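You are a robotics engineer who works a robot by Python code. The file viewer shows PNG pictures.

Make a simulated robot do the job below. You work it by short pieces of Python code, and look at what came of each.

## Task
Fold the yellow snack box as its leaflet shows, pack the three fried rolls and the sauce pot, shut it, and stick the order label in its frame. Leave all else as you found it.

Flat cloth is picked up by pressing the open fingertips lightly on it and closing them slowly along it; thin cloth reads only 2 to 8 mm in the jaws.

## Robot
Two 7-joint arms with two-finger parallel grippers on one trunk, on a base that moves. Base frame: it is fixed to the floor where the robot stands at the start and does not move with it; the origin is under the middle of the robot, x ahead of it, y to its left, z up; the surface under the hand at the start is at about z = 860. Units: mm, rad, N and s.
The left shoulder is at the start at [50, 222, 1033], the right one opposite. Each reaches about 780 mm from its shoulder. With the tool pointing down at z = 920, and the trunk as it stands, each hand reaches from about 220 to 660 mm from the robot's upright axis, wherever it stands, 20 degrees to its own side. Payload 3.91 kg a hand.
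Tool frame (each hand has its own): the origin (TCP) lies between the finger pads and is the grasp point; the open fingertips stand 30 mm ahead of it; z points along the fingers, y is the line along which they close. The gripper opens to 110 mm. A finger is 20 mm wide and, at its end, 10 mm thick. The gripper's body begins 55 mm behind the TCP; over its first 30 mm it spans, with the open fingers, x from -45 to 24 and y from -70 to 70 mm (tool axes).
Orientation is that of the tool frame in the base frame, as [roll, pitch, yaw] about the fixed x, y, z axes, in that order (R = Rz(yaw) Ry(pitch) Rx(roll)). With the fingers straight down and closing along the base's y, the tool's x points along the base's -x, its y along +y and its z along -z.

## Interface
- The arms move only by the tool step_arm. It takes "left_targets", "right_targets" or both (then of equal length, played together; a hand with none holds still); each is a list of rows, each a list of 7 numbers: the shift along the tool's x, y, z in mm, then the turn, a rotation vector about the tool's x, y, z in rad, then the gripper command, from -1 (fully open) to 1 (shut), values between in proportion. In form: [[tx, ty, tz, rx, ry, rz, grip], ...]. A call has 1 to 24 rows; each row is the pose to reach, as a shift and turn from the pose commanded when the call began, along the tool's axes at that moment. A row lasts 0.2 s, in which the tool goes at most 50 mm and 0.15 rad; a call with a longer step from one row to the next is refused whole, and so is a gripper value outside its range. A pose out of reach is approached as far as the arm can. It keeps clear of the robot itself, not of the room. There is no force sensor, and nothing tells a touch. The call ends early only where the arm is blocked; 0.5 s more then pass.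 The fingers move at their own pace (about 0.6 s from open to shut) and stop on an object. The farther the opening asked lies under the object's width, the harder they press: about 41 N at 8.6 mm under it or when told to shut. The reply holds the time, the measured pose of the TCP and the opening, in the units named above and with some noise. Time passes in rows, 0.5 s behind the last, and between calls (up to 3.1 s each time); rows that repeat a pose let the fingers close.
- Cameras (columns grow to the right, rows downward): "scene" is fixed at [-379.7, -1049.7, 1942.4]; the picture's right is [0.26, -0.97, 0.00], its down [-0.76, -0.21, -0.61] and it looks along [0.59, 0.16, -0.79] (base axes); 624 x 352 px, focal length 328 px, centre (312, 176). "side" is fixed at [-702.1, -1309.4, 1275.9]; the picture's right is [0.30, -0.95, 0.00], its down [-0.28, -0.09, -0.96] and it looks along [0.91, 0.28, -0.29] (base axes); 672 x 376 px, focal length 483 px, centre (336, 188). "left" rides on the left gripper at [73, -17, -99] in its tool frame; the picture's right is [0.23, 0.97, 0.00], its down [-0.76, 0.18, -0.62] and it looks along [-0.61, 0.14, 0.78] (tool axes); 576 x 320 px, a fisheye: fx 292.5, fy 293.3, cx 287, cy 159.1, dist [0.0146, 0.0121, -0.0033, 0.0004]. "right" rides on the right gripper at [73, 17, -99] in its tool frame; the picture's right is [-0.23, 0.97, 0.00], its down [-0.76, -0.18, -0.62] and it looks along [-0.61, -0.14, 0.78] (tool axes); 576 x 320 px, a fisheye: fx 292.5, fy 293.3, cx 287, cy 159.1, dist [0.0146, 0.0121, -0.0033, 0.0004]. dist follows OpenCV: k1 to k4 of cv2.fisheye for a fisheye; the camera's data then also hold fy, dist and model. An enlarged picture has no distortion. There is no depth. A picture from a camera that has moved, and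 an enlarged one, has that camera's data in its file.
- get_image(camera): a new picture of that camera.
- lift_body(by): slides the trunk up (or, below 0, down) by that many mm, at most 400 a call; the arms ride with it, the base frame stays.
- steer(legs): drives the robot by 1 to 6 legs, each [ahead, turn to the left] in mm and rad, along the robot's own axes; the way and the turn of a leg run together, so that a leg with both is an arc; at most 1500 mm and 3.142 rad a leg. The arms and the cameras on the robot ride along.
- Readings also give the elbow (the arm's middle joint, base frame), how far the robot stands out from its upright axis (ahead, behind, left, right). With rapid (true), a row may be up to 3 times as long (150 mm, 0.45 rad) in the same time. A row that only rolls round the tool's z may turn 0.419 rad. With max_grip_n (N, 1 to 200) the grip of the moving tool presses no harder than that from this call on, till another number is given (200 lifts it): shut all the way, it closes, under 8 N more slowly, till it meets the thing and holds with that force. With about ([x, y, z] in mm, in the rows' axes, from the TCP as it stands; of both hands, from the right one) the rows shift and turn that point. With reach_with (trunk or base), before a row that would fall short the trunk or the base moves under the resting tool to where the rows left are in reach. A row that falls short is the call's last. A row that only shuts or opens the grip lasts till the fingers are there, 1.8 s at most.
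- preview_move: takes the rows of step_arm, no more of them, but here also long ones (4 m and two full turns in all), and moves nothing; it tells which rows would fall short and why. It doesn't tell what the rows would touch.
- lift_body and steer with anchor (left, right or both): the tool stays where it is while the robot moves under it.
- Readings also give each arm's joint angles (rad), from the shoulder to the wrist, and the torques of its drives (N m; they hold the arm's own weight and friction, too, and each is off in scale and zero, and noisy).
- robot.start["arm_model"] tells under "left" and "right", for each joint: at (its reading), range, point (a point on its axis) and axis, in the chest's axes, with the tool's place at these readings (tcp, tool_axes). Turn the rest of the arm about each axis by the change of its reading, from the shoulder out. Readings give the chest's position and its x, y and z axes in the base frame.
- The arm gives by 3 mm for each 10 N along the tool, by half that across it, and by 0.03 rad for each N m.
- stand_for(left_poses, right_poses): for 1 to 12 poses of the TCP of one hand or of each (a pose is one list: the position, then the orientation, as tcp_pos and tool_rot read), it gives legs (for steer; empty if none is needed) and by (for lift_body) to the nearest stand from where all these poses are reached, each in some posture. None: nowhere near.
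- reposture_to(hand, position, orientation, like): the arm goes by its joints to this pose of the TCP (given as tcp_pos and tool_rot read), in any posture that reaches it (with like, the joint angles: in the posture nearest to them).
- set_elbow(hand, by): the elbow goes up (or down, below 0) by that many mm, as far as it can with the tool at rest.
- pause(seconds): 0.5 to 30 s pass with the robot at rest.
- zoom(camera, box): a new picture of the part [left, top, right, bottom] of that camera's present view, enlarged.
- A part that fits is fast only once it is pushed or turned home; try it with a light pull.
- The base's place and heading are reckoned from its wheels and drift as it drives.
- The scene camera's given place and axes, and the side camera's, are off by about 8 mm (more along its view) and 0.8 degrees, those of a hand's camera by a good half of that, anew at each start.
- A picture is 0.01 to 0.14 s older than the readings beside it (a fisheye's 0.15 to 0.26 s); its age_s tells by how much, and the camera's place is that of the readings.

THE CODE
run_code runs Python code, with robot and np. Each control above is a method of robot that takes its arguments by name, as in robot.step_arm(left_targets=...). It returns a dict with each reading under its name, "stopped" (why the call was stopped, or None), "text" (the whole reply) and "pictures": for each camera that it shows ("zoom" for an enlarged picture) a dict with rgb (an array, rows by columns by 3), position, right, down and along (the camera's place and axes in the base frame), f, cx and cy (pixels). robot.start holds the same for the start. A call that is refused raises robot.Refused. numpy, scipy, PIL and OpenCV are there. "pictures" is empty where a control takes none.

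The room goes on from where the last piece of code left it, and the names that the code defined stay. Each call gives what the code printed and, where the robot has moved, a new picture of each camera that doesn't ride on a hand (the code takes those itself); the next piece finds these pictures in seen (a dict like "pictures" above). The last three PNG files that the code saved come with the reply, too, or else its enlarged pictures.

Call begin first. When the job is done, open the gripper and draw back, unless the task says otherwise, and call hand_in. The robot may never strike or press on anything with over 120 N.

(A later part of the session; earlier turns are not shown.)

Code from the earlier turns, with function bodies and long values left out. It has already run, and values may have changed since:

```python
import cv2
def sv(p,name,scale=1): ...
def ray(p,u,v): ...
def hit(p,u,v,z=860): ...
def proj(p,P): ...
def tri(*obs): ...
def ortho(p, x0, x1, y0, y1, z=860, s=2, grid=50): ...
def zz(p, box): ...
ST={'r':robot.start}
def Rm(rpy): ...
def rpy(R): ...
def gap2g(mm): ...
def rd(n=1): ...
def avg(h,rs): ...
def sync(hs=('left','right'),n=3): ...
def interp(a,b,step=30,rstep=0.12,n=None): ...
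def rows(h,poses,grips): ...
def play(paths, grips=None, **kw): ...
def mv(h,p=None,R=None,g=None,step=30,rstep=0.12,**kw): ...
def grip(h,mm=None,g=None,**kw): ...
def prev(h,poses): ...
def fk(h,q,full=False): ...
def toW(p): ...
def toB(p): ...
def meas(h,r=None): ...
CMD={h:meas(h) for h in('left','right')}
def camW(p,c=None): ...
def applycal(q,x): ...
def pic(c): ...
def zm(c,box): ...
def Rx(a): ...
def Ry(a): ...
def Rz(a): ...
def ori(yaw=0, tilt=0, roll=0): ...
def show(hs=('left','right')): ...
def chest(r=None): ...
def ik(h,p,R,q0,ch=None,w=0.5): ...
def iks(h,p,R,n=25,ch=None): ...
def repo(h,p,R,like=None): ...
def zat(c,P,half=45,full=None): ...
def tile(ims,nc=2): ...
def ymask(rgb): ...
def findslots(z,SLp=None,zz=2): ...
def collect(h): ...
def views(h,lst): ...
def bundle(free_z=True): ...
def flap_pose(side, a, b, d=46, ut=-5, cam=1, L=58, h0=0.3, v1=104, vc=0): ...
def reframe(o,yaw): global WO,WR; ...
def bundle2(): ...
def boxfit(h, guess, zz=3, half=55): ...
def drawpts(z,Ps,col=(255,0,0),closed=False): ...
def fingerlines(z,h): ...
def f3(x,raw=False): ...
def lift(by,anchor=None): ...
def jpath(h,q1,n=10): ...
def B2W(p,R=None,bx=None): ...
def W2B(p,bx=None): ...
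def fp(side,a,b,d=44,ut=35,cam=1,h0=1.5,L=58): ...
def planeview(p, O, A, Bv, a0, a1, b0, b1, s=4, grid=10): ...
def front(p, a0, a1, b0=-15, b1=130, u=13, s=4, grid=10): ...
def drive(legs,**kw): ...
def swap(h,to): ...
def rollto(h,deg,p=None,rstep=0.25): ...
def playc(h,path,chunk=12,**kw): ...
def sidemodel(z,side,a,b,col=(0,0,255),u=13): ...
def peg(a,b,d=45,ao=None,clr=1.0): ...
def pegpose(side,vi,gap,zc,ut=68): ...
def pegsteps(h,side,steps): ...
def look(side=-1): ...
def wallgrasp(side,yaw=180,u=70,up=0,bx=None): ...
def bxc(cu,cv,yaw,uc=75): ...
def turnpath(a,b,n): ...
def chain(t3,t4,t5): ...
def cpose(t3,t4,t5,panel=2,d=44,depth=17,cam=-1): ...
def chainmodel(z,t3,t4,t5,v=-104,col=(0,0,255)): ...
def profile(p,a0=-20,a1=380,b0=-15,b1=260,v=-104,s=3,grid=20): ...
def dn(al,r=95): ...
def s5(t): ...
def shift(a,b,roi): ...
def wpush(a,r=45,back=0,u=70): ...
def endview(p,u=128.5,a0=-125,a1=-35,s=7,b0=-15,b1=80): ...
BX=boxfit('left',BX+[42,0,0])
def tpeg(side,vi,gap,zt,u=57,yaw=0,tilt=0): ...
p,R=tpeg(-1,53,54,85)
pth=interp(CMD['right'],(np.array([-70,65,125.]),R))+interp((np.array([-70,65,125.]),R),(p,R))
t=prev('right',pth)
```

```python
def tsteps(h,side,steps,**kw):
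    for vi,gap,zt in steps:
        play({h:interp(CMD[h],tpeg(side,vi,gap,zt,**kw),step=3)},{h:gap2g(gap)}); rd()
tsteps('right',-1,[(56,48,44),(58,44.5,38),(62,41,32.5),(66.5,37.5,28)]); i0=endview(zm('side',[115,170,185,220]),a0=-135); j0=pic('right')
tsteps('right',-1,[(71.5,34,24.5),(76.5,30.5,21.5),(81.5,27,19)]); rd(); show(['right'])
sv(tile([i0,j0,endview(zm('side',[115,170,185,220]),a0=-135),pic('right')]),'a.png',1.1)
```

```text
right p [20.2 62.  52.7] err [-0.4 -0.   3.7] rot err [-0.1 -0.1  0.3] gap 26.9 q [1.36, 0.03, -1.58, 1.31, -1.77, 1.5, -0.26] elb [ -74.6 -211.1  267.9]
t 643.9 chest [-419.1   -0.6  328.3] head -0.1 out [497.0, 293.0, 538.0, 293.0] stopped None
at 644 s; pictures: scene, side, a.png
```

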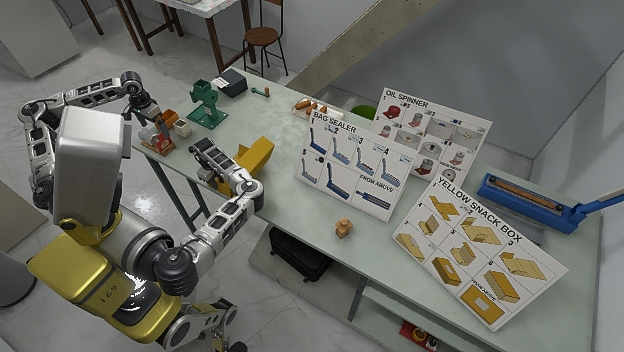

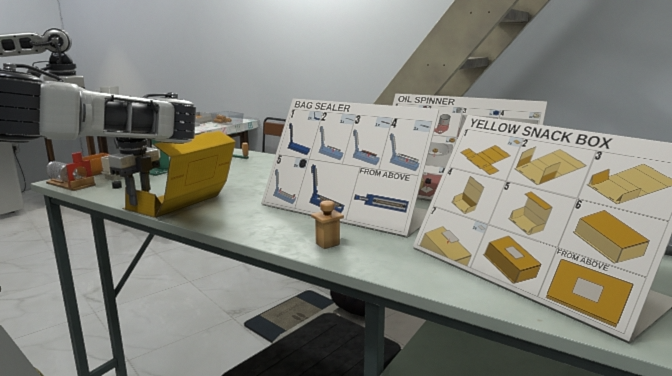

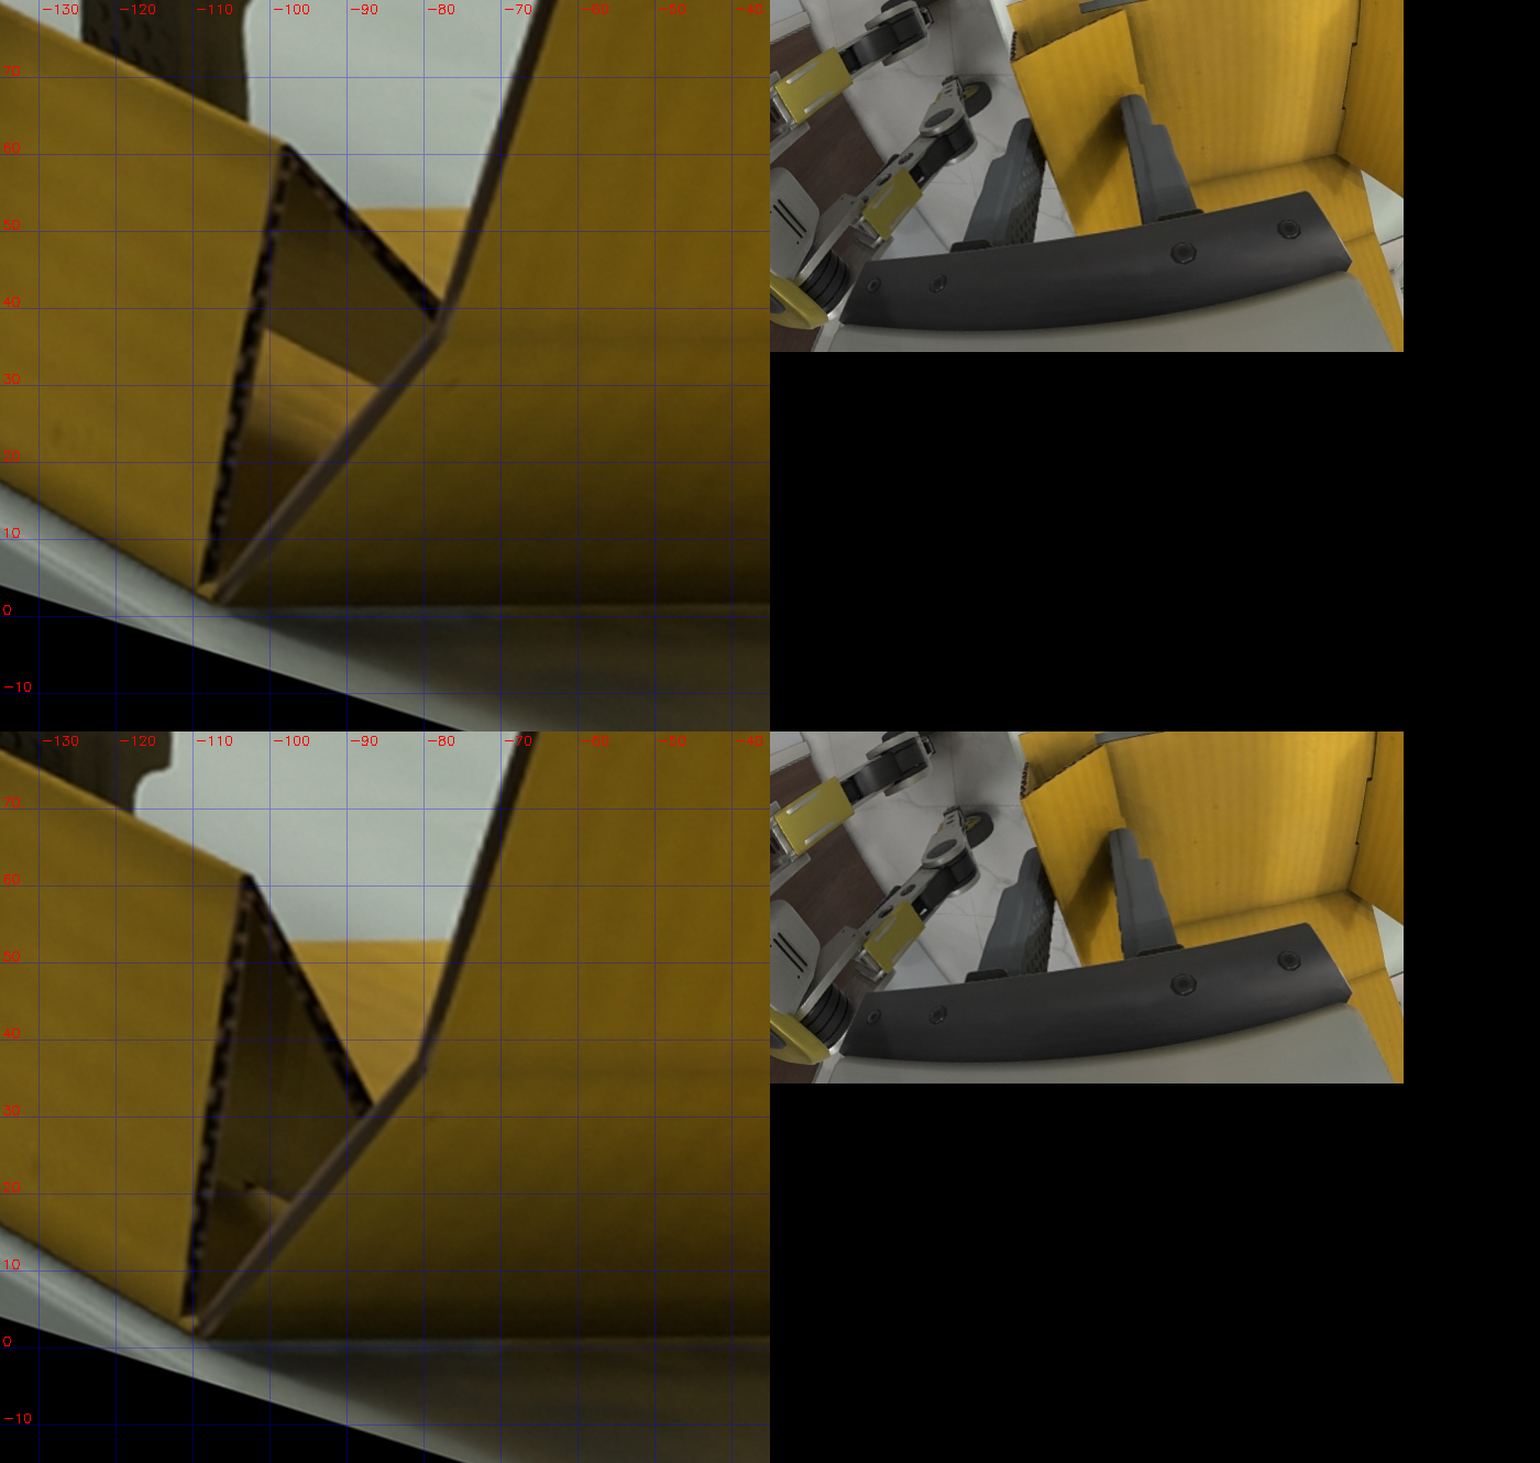

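```python
tsteps('right',-1,[(81.5,27,23)],tilt=6); ims=[]
for st in[(85,23,22.5),(88.5,19.5,22),(92,16,21.5)]:
    tsteps('right',-1,[st],tilt=6); rd(); show(['right']); ims+=[endview(zm('side',[115,170,185,220]),a0=-125,a1=-65,s=6),zat('right',B2W([40,-90,15]),70)]
sv(np.vstack([tile(ims[0::2],3),np.hstack([cv2.resize(i['rgb'],(360,360)) for i in ims[1::2]])]),'a.png',1.4)
```

```text
right p [16.3 63.  54.3] err [0.4 1.  2. ] rot err [0.3 0.2 0.3] gap 22.5 q [1.38, 0.06, -1.61, 1.42, -1.85, 1.47, -0.17] elb [ -72.9 -218.4  270.7]
t 646.7 chest [-418.9   -0.6  328.3] head -0.1 out [491.0, 293.0, 538.0, 293.0] stopped None
right p [14.7 61.9 53.1] err [ 0.6 -0.2  1.3] rot err [0.3 0.2 0.3] gap 19.0 q [1.38, 0.06, -1.62, 1.43, -1.85, 1.47, -0.16] elb [ -74.1 -215.6  270.8]
t 648.4 chest [-418.9   -0.6  328.3] head -0.1 out [491.0, 293.0, 538.0, 293.0] stopped None
right p [12.9 62.4 53. ] err [0.5 0.3 1.7] rot err [0.2 0.1 0.3] gap 16.3 q [1.38, 0.06, -1.62, 1.44, -1.86, 1.47, -0.16] elb [ -76.1 -217.8  270.9]
t 650.0 chest [-418.9   -0.6  328.3] head -0.1 out [491.0, 293.0, 538.0, 293.0] stopped None
at 650 s; pictures: scene, side, a.png
```

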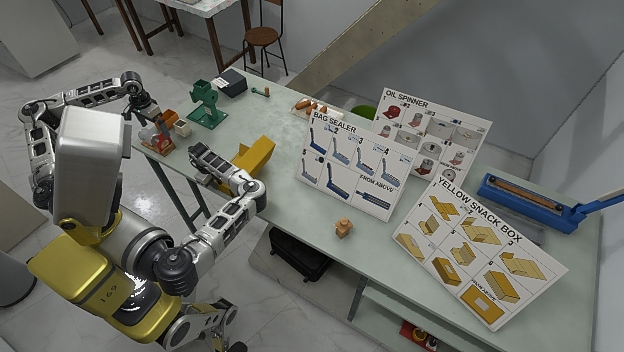

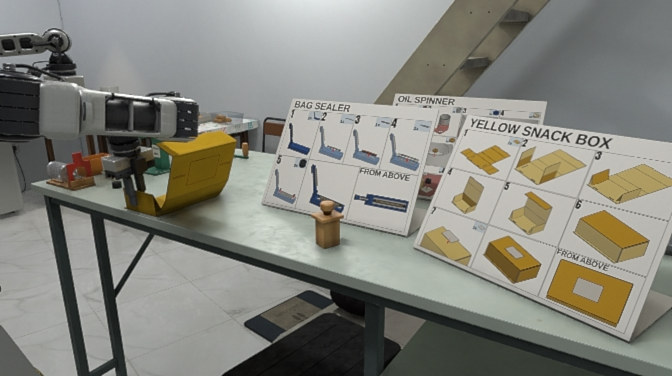

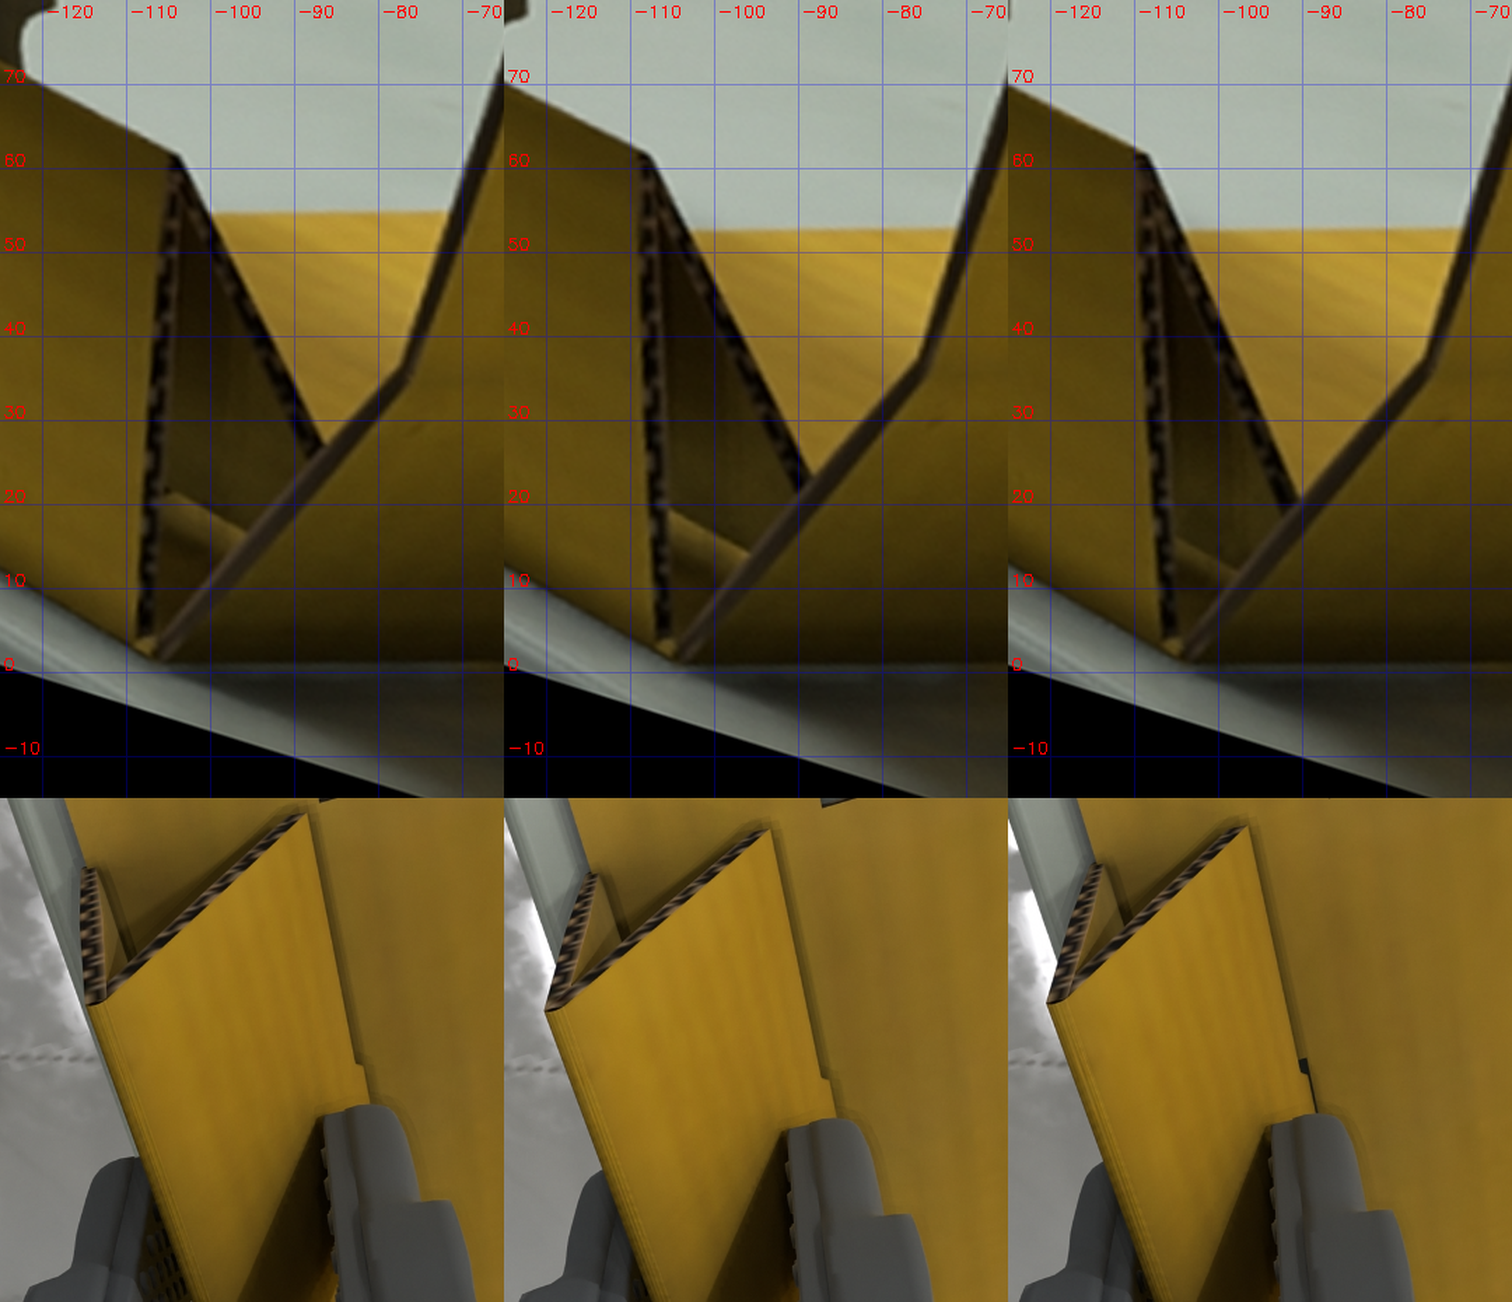

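```python
ims=[]
for st,tl in[((93.5,12.5,22.5),6),((93.5,12.5,22.5),1),((93.5,12.5,22.5),-3)]:
    tsteps('right',-1,[st],tilt=tl); rd(); show(['right']); ims+=[endview(zm('side',[115,170,185,220]),a0=-125,a1=-65,s=6),zat('right',B2W([40,-90,15]),70)]
sv(np.vstack([tile(ims[0::2],3),np.hstack([cv2.resize(i['rgb'],(360,360)) for i in ims[1::2]])]),'a.png',1.4)
```

```text
right p [11.9 61.9 53.7] err [-0.7 -0.2  1.4] rot err [0.3 0.2 0.3] gap 14.0 q [1.38, 0.06, -1.62, 1.44, -1.85, 1.47, -0.15] elb [ -74.6 -218.7  269.5]
t 651.8 chest [-418.8   -0.5  328.3] head -0.1 out [491.0, 293.0, 538.0, 293.0] stopped None
right p [15.9 62.6 53.7] err [0.6 0.5 1.2] rot err [ 0.1 -0.2  0.3] gap 14.4 q [1.37, 0.04, -1.59, 1.36, -1.78, 1.49, -0.23] elb [ -72.6 -214.5  269. ]
t 653.4 chest [-419.    -0.6  328.3] head -0.1 out [491.0, 293.0, 538.0, 293.0] stopped None
right p [16.8 63.3 54.8] err [-0.5  1.2  2.3] rot err [ 0.1 -1.   0.4] gap 15.2 q [1.36, 0.03, -1.57, 1.29, -1.73, 1.51, -0.28] elb [ -73.6 -207.9  267.2]
t 654.8 chest [-419.    -0.6  328.3] head -0.1 out [498.0, 293.0, 538.0, 293.0] stopped None
at 655 s; pictures: scene, side, a.png
```

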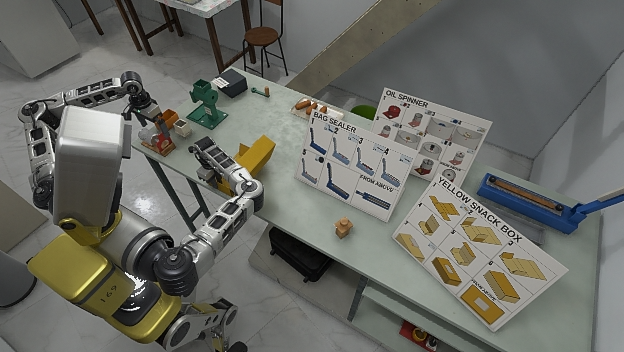

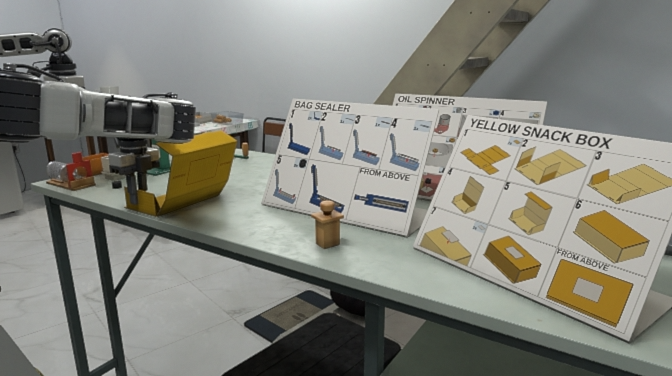

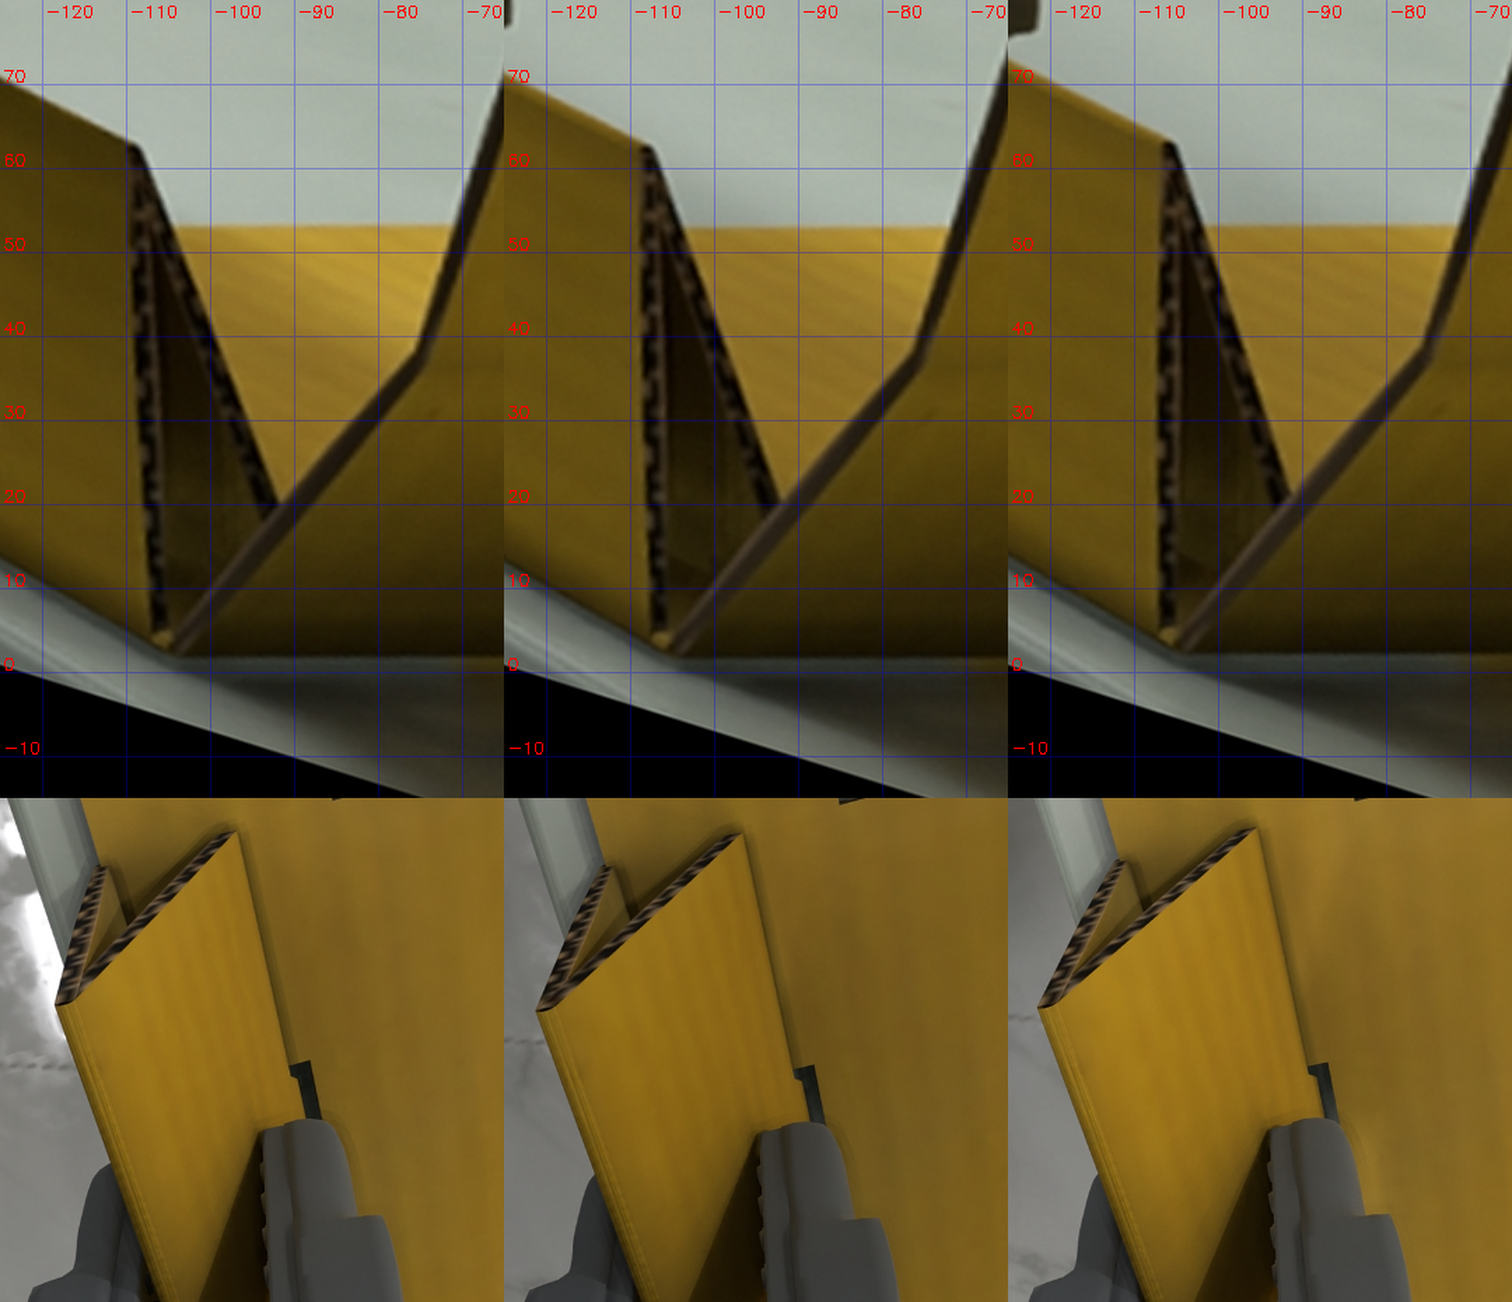

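```python
tsteps('right',-1,[(93.5,12.5,23.5)],tilt=1); grip('right',50); mv('right',*tpeg(-1,72,50,90),step=12); mv('right',*B2W([25,-55,130],ori(0,0)),g=-1); rd(4); show(['right'])
f=pic('right'); u,v=proj(f,B2W([62,-88,3]))[0]; box=[u-30,v-30,u+30,v+30]
robot.pause(seconds=10)
A=[zm('right',box)]
for i in range(2):
    ST['r']=robot.pause(seconds=30); A.append(zm('right',box))
sv(tile(A,3),'a.png'); sv(tile([f,endview(zm('side',[115,170,185,220]),a0=-125,a1=-65,s=6)]),'b.png')
```

```text
right p [ 62.   91.6 131.6] err [ 1.2 -2.   1.6] rot err [0.2 0.  0.1] gap 110.0 q [1.51, -0.13, -1.5, 1.01, -1.66, 1.61, -0.41] elb [ -75.  -160.4  310.1]
t 661.0 chest [-418.9   -0.6  328.3] head -0.1 out [552.0, 293.0, 538.0, 293.0] stopped None
at 731 s; pictures: scene, side, a.png, b.png
```

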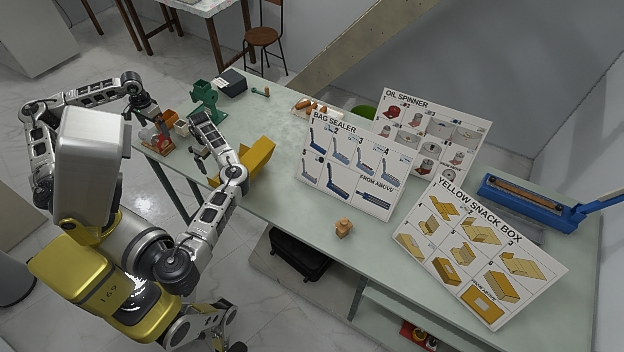

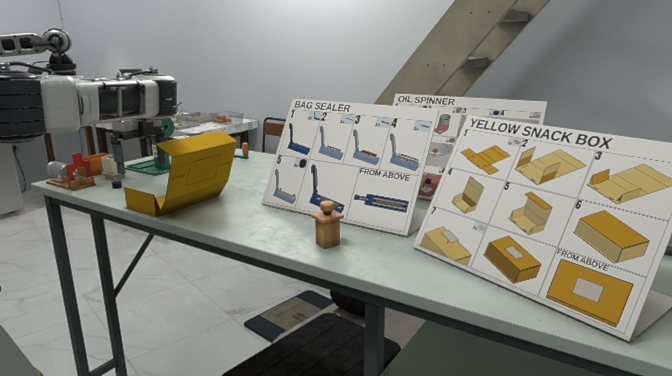

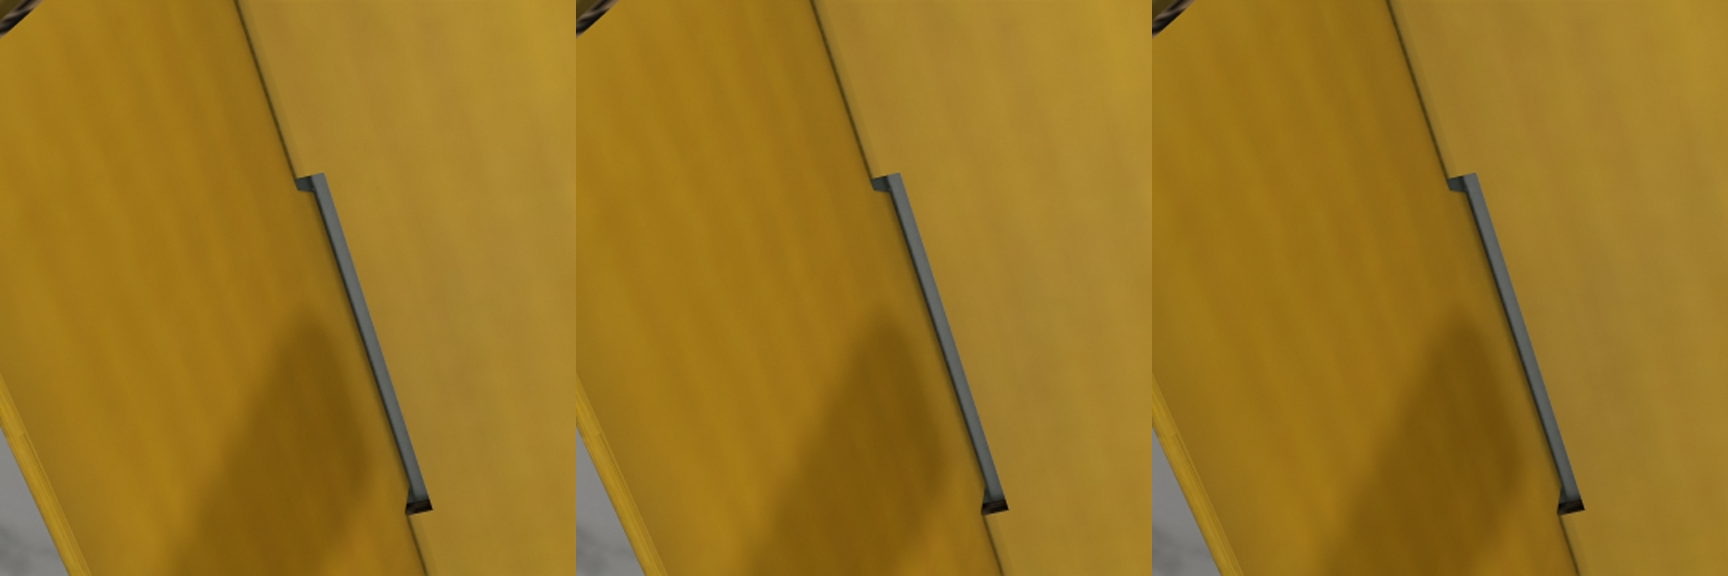

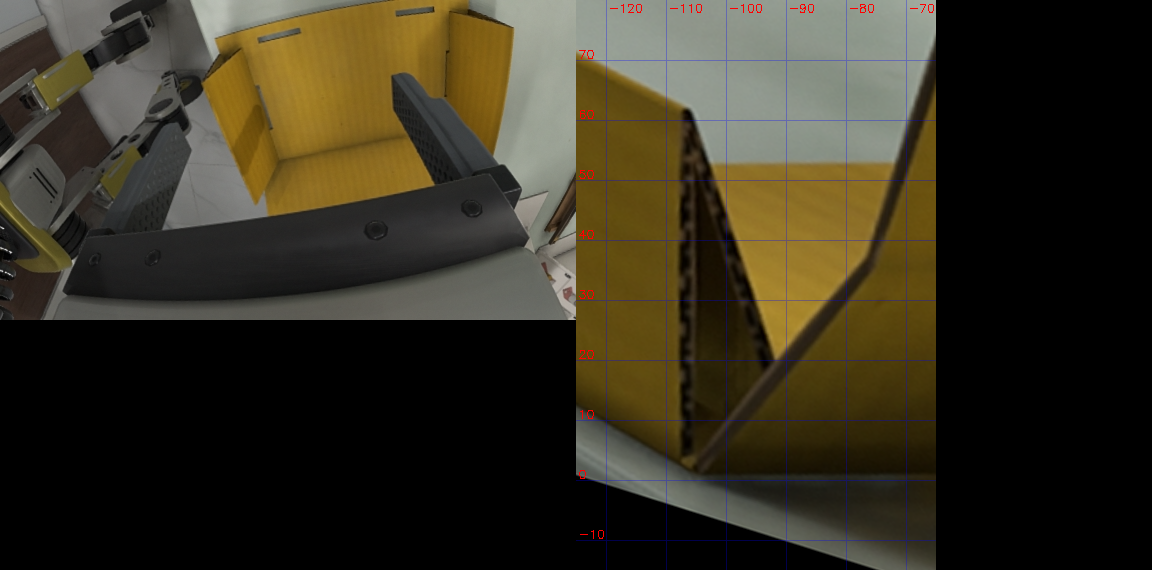

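```python
for a in A:
    im=a['rgb'].astype(float); y=np.clip((im[220:480,280:450,0]-im[220:480,280:450,2])/np.maximum(im[220:480,280:450,0],1)/0.6,0,1)
    print('slot gap px',round(float((1-y).sum(1).mean()),2))
sv(zat('right',B2W([70,88,3]),45),'a.png',1.3)
```

```text
slot gap px 13.41
slot gap px 13.39
slot gap px 13.38
at 731 s; pictures: a.png
```

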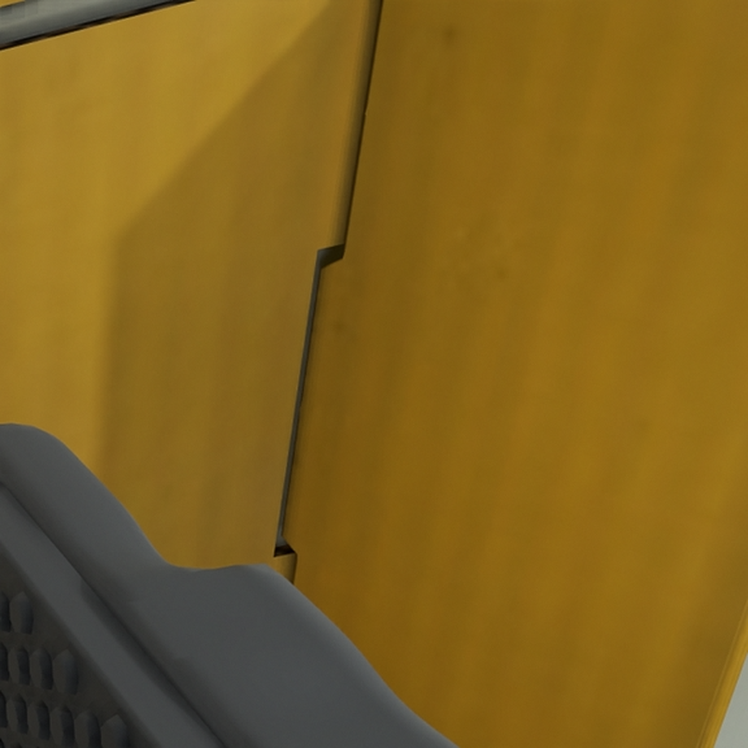

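```python
mv('right',[0,70,260],g=gap2g(50)); mv('right',[-70,-200,270],ori(-20,0)); mv('right',[-90,-280,270],ori(0,0))
mv('left',[-40,280,240]); drive([[80,0]]); mv('left',[40,150,200],ori(0,0)); rd(2)
BX=boxfit('left',BX); show()
p,R=tpeg(1,74,46,95,u=47,yaw=180,tilt=4); w=(p+[0,70,30],R)
pth=interp(CMD['left'],w)+interp(w,(p,R)); t=prev('left',pth+[tpeg(1,74,46,22,u=47,yaw=180,tilt=4),tpeg(1,92,14,22,u=47,yaw=180,tilt=-3)]); print(t)
if 'every' in t:
    grip('left',46,max_grip_n=20); playc('left',pth); mv('left',*tpeg(1,76.5,46,23,u=47,yaw=180,tilt=4),step=10); rd(); show(['left'])
sv(tile([pic('left'),zm('scene',[200,125,290,195])]),'a.png',1.5)
```

```text
box [116.93, 118.81, -90.44] slots [2, 3] res [-0.5  0.   0.5 -0. ]
left p [ 40.3 150.7 201. ] err [0.3 0.7 1. ] rot err [-0.1  0.1 -0.2] gap 109.8 q [1.91, 0.75, -1.76, 2.02, -1.33, 1.5, -1.93] elb [-77.8 415.2 405.6]
right p [  -8.5 -279.6  269.3] err [0.  0.  0.1] rot err [0. 0. 0.] gap 50.1 q [1.71, 1.24, -1.24, 2.16, -1.26, 1.92, -2.14] elb [-171.2 -495.9  350.5]
t 741.3 chest [-340.3   -0.3  331.9] head -0.1 out [427.0, 293.0, 475.0, 564.0] stopped None
every row is in reach
left p [217.6  73.1  52.8] err [-0.6  2.1 -0.1] rot err [0.  0.2 0. ] gap 46.0 q [1.53, 0.09, -1.91, 0.81, -1.31, 1.36, -0.9] elb [  5.8 228.7 317.3]
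t 751.2 chest [-340.8    0.3  334.7] head -0.1 out [624.0, 293.0, 302.0, 564.0] stopped None
at 751 s; pictures: scene, side, a.png
```

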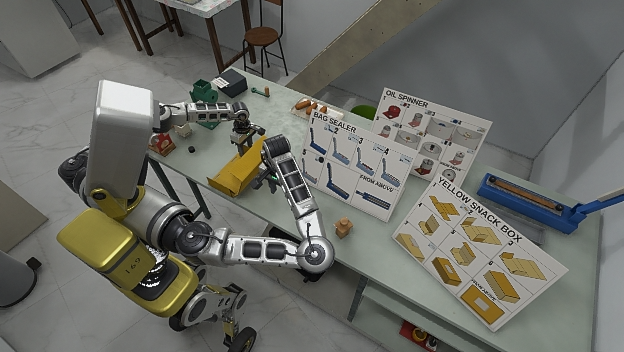

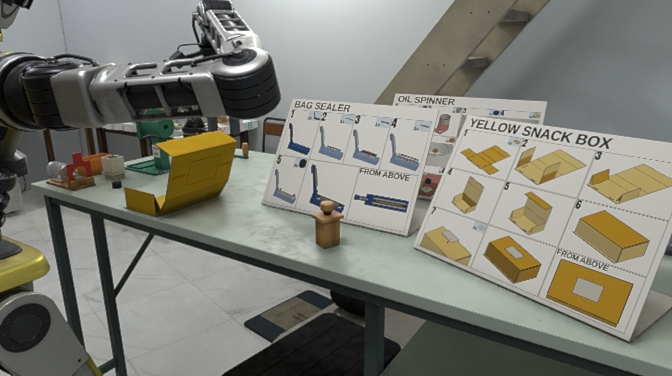

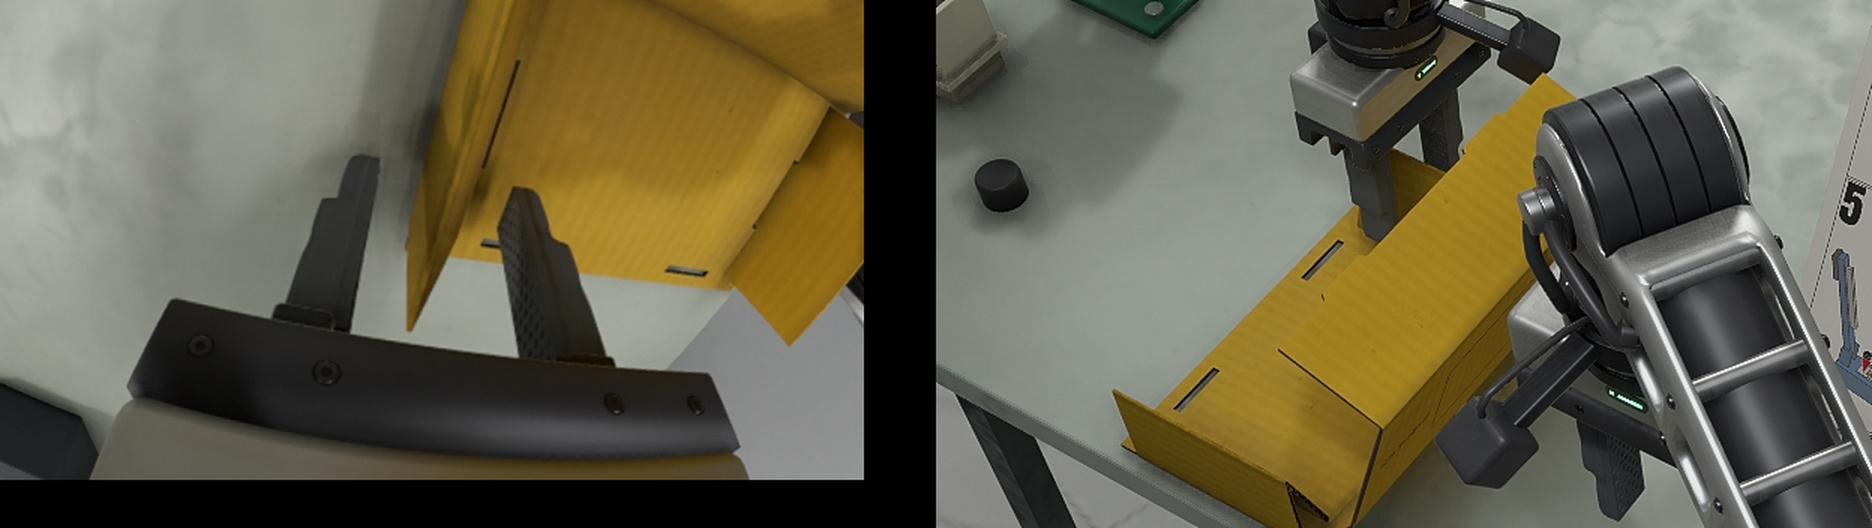

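```python
kw=dict(u=47,yaw=180); ims=[]
tsteps('left',1,[(88,22,23),(90.5,17,23)],tilt=4,**kw)
for st,tl in[((92.5,12.5,23),4),((92.5,12.5,23),0),((92.5,12.5,23),-3.5)]:
    tsteps('left',1,[st],tilt=tl,**kw); rd(); show(['left']); ims+=[zat('left',B2W([80,92,15]),70)]
tsteps('left',1,[(92.5,12.5,23.5)],tilt=0.5,**kw); grip('left',50); mv('left',*tpeg(1,72,50,85,**kw),step=12); mv('left',*B2W([20,60,125],ori(180,0)),g=-1); rd(4)
f=pic('left'); u,v=proj(f,B2W([70,88,3]))[0]; box=[u-35,v-35,u+35,v+35]
robot.pause(seconds=6); A=[zm('left',box)]; ST['r']=robot.pause(seconds=30); A.append(zm('left',box))
sv(tile(ims+A+[f],3),'a.png')
```

```text
left p [216.9  73.1  53.7] err [-0.5  2.   0.8] rot err [0.  0.2 0.1] gap 13.9 q [1.53, 0.09, -1.91, 0.82, -1.32, 1.35, -0.9] elb [  5.3 236.  319.7]
t 755.8 chest [-340.8    0.3  334.7] head -0.1 out [622.0, 293.0, 303.0, 564.0] stopped None
left p [214.2  71.1  53.3] err [-1.1  0.1  0.3] rot err [0.  0.5 0. ] gap 14.4 q [1.56, 0.14, -1.93, 0.95, -1.36, 1.28, -0.81] elb [  1.3 253.6 325.2]
t 757.4 chest [-340.9    0.2  334.7] head -0.1 out [612.0, 293.0, 319.0, 564.0] stopped None
left p [211.3  73.8  54.2] err [-2.2  2.8  1.3] rot err [0.1 0.5 0. ] gap 15.3 q [1.58, 0.18, -1.94, 1.06, -1.41, 1.22, -0.73] elb [  3.4 263.  330.3]
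t 759.0 chest [-340.9    0.2  334.7] head -0.1 out [606.0, 293.0, 330.0, 564.0] stopped None
Traceback (most recent call last):
  File "code85", line 8, in <module>
    robot.pause(seconds=6); A=[zm('left',box)]; ST['r']=robot.pause(seconds=30); A.append(zm('left',box))
                               ~~^^^^^^^^^^^^
  File "code10", line 19, in zm
    def zm(c,box): return camW(robot.zoom(camera=c,box=[int(b) for b in box])['pictures']['zoom'],c)
                               ~~~~~~~~~~^^^^^^^^^^^^^^^^^^^^^^^^^^^^^^^^^^^^
Refused: -38 is not a number from 0 to 320
at 771 s; pictures: scene, side, 940_zoom.png, 945_zoom.png, 950_zoom.png
```

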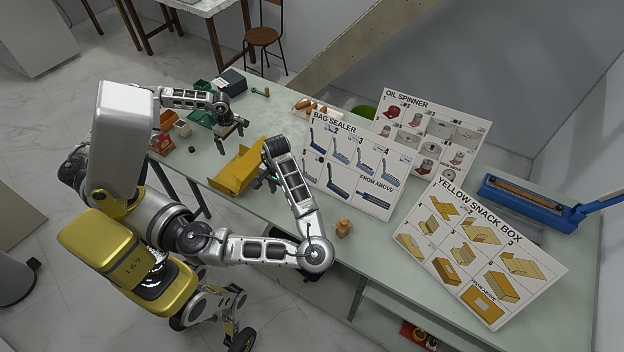

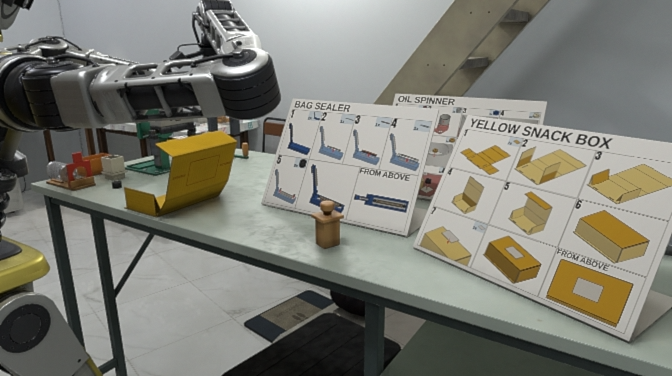

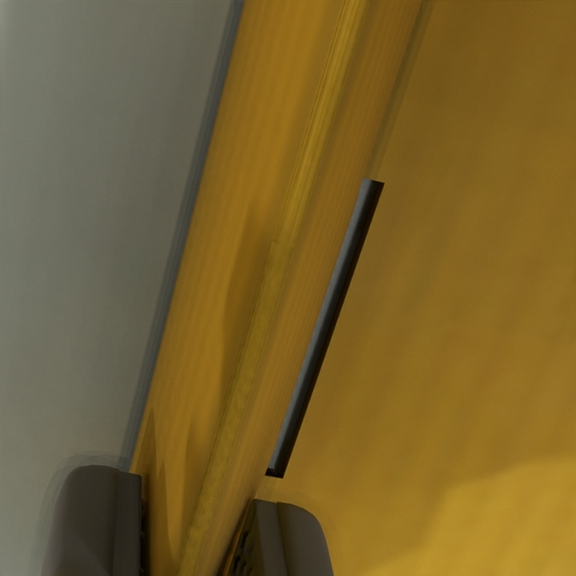

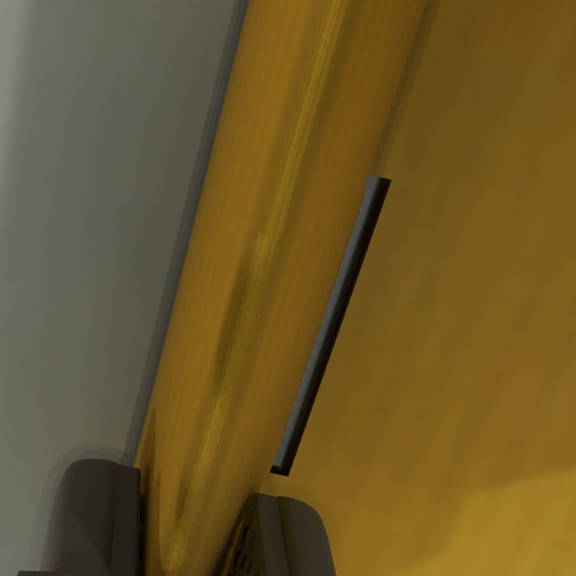

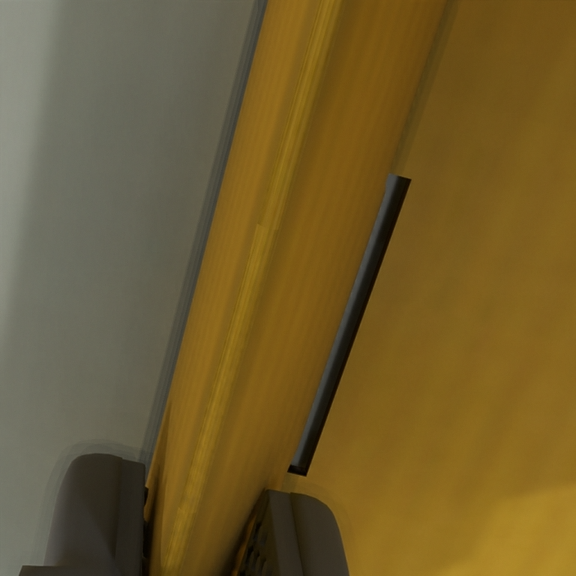

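```python
mv('left',[150,200,140],ori(30,0)); mv('left',[150,190,90],ori(-35,0)); rd(2); show(['left'])
f=pic('left'); z=zat('left',B2W([13,95,30]),70,f); e=planeview(z,B2W([13,0,0]),Rz(BX[2])@[0,-1,0],[0,0,1],-125,-65,-15,80,6,10)
mv('left',[150,130,130],ori(0,0)); mv('left',[170,75,110],ori(0,0)); rd(4)
f=pic('left'); u,v=proj(f,B2W([70,86,3]))[0]; print(u,v); box=[u-45,v-45,u+45,v+45]
robot.pause(seconds=6); A=[zm('left',box)]; ST['r']=robot.pause(seconds=30); A.append(zm('left',box))
sv(tile([z,e]+A,2),'a.png')
```

```text
left p [148.9 191.4  90.8] err [-1.1  1.4  0.8] rot err [0.1 0.1 0.1] gap 109.7 q [1.68, 0.65, -1.89, 1.55, -1.47, 1.32, -2.89] elb [-48.3 386.3 349. ]
t 776.7 chest [-339.8    0.2  328.6] head -0.1 out [544.0, 293.0, 457.0, 563.0] stopped None
251.05721506633492 107.02399162419567
at 818 s; pictures: scene, side, a.png
```

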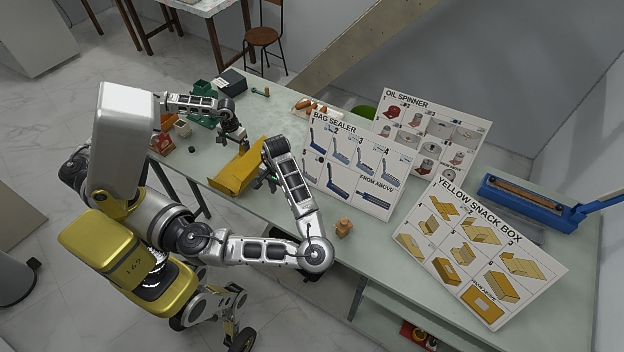

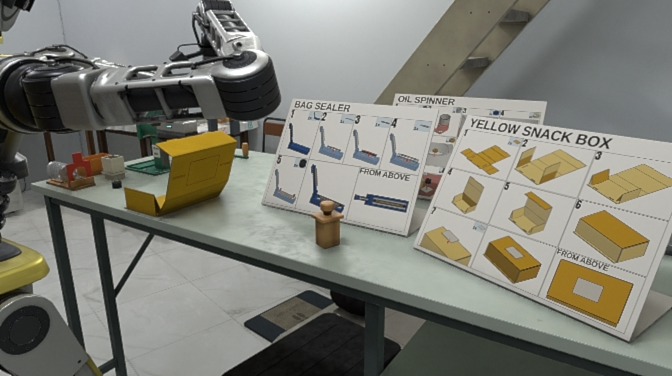

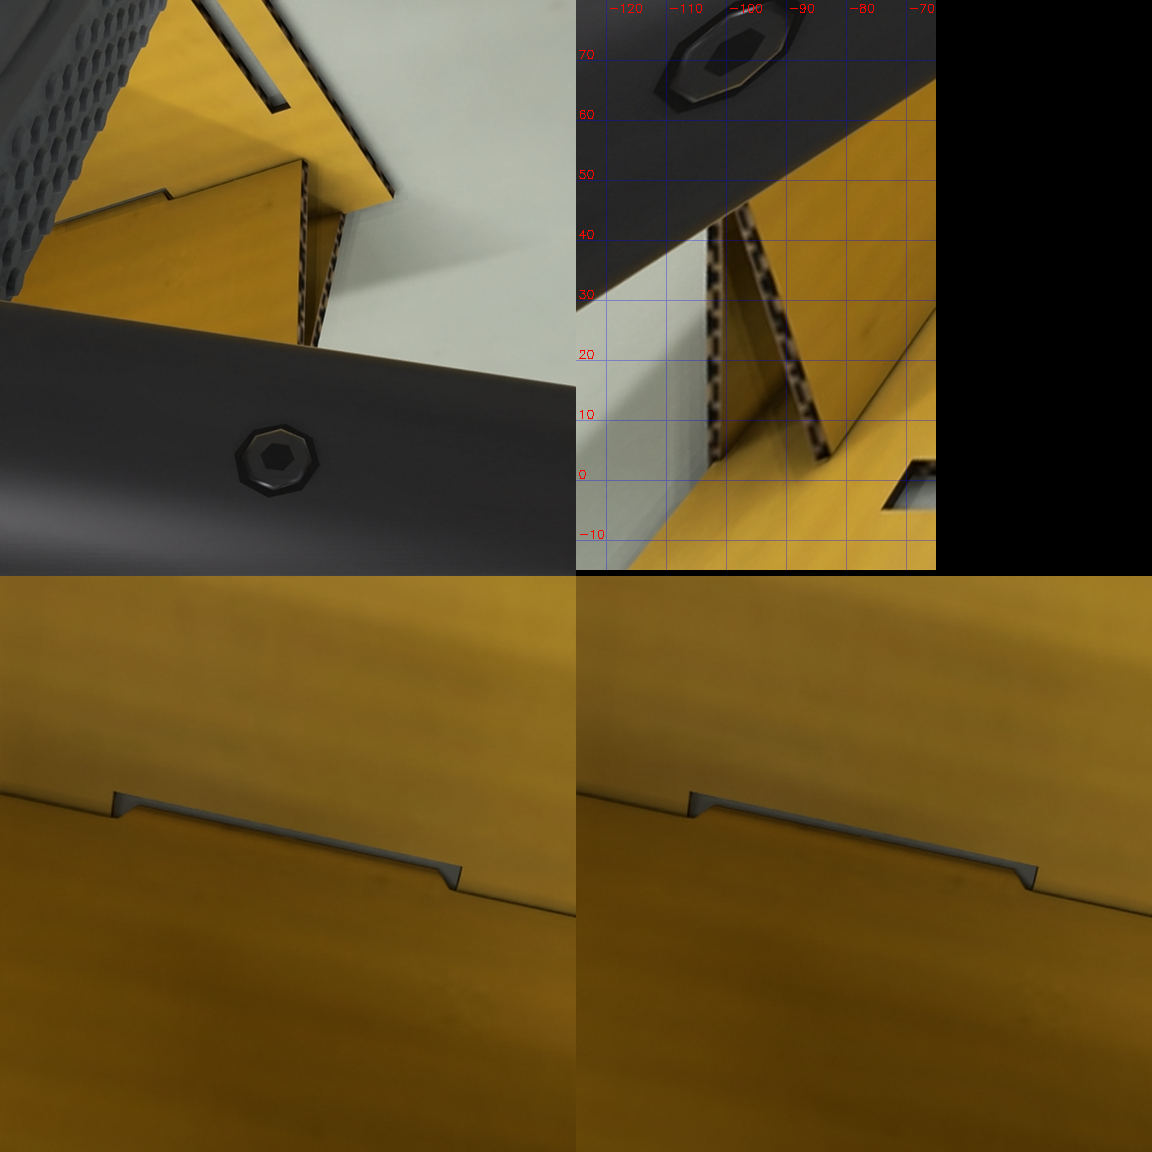

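```python
ST['r']=robot.pause(seconds=30); A.append(zm('left',box))
for a in A:
    im=a['rgb'].astype(float)[210:310,160:420]; y=np.clip((im[...,0]-im[...,2])/np.maximum(im[...,0],1)/0.6,0,1)
    print('slot gap px',round(float((1-y).sum(0).mean()),2))
sv(np.zeros((8,8,3)),'z.png')
```

```text
slot gap px 4.62
slot gap px 4.59
slot gap px 4.61
at 848 s; pictures: scene, side, z.png
```

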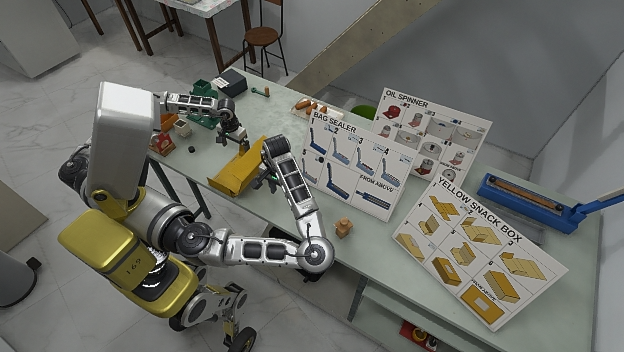

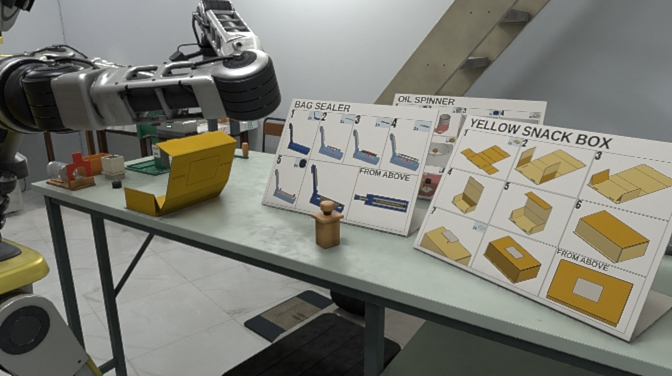

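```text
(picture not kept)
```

```python
mv('left',[190,110,260],ori(0,5)); 
for pp,R in[([330,100,260],ori(0,25))]:
    print(prev('left',[(np.array(pp,float),R)])); mv('left',pp,R)
rd(2); show(['left']); f=pic('left'); z1=zat('left',[620,-30,20],90,f); 
sv(f,'a.png',2); sv(ortho(z1,480,740,-220,140,z=15,s=3.5,grid=20),'b.png'); sv(z1,'c.png',1.6)
```

```text
every row is in reach
left p [328.2 102.3 261.5] err [-1.8  2.3  1.5] rot err [ 0.2 -0.1 -0. ] gap 109.7 q [1.83, 0.1, -1.79, 0.7, -1.5, 1.28, -2.55] elb [ -3.1 238.5 404.2]
t 851.7 chest [-340.8    0.1  332.7] head -0.1 out [693.0, 293.0, 303.0, 564.0] stopped None
at 852 s; pictures: scene, side, a.png, b.png, c.png
```

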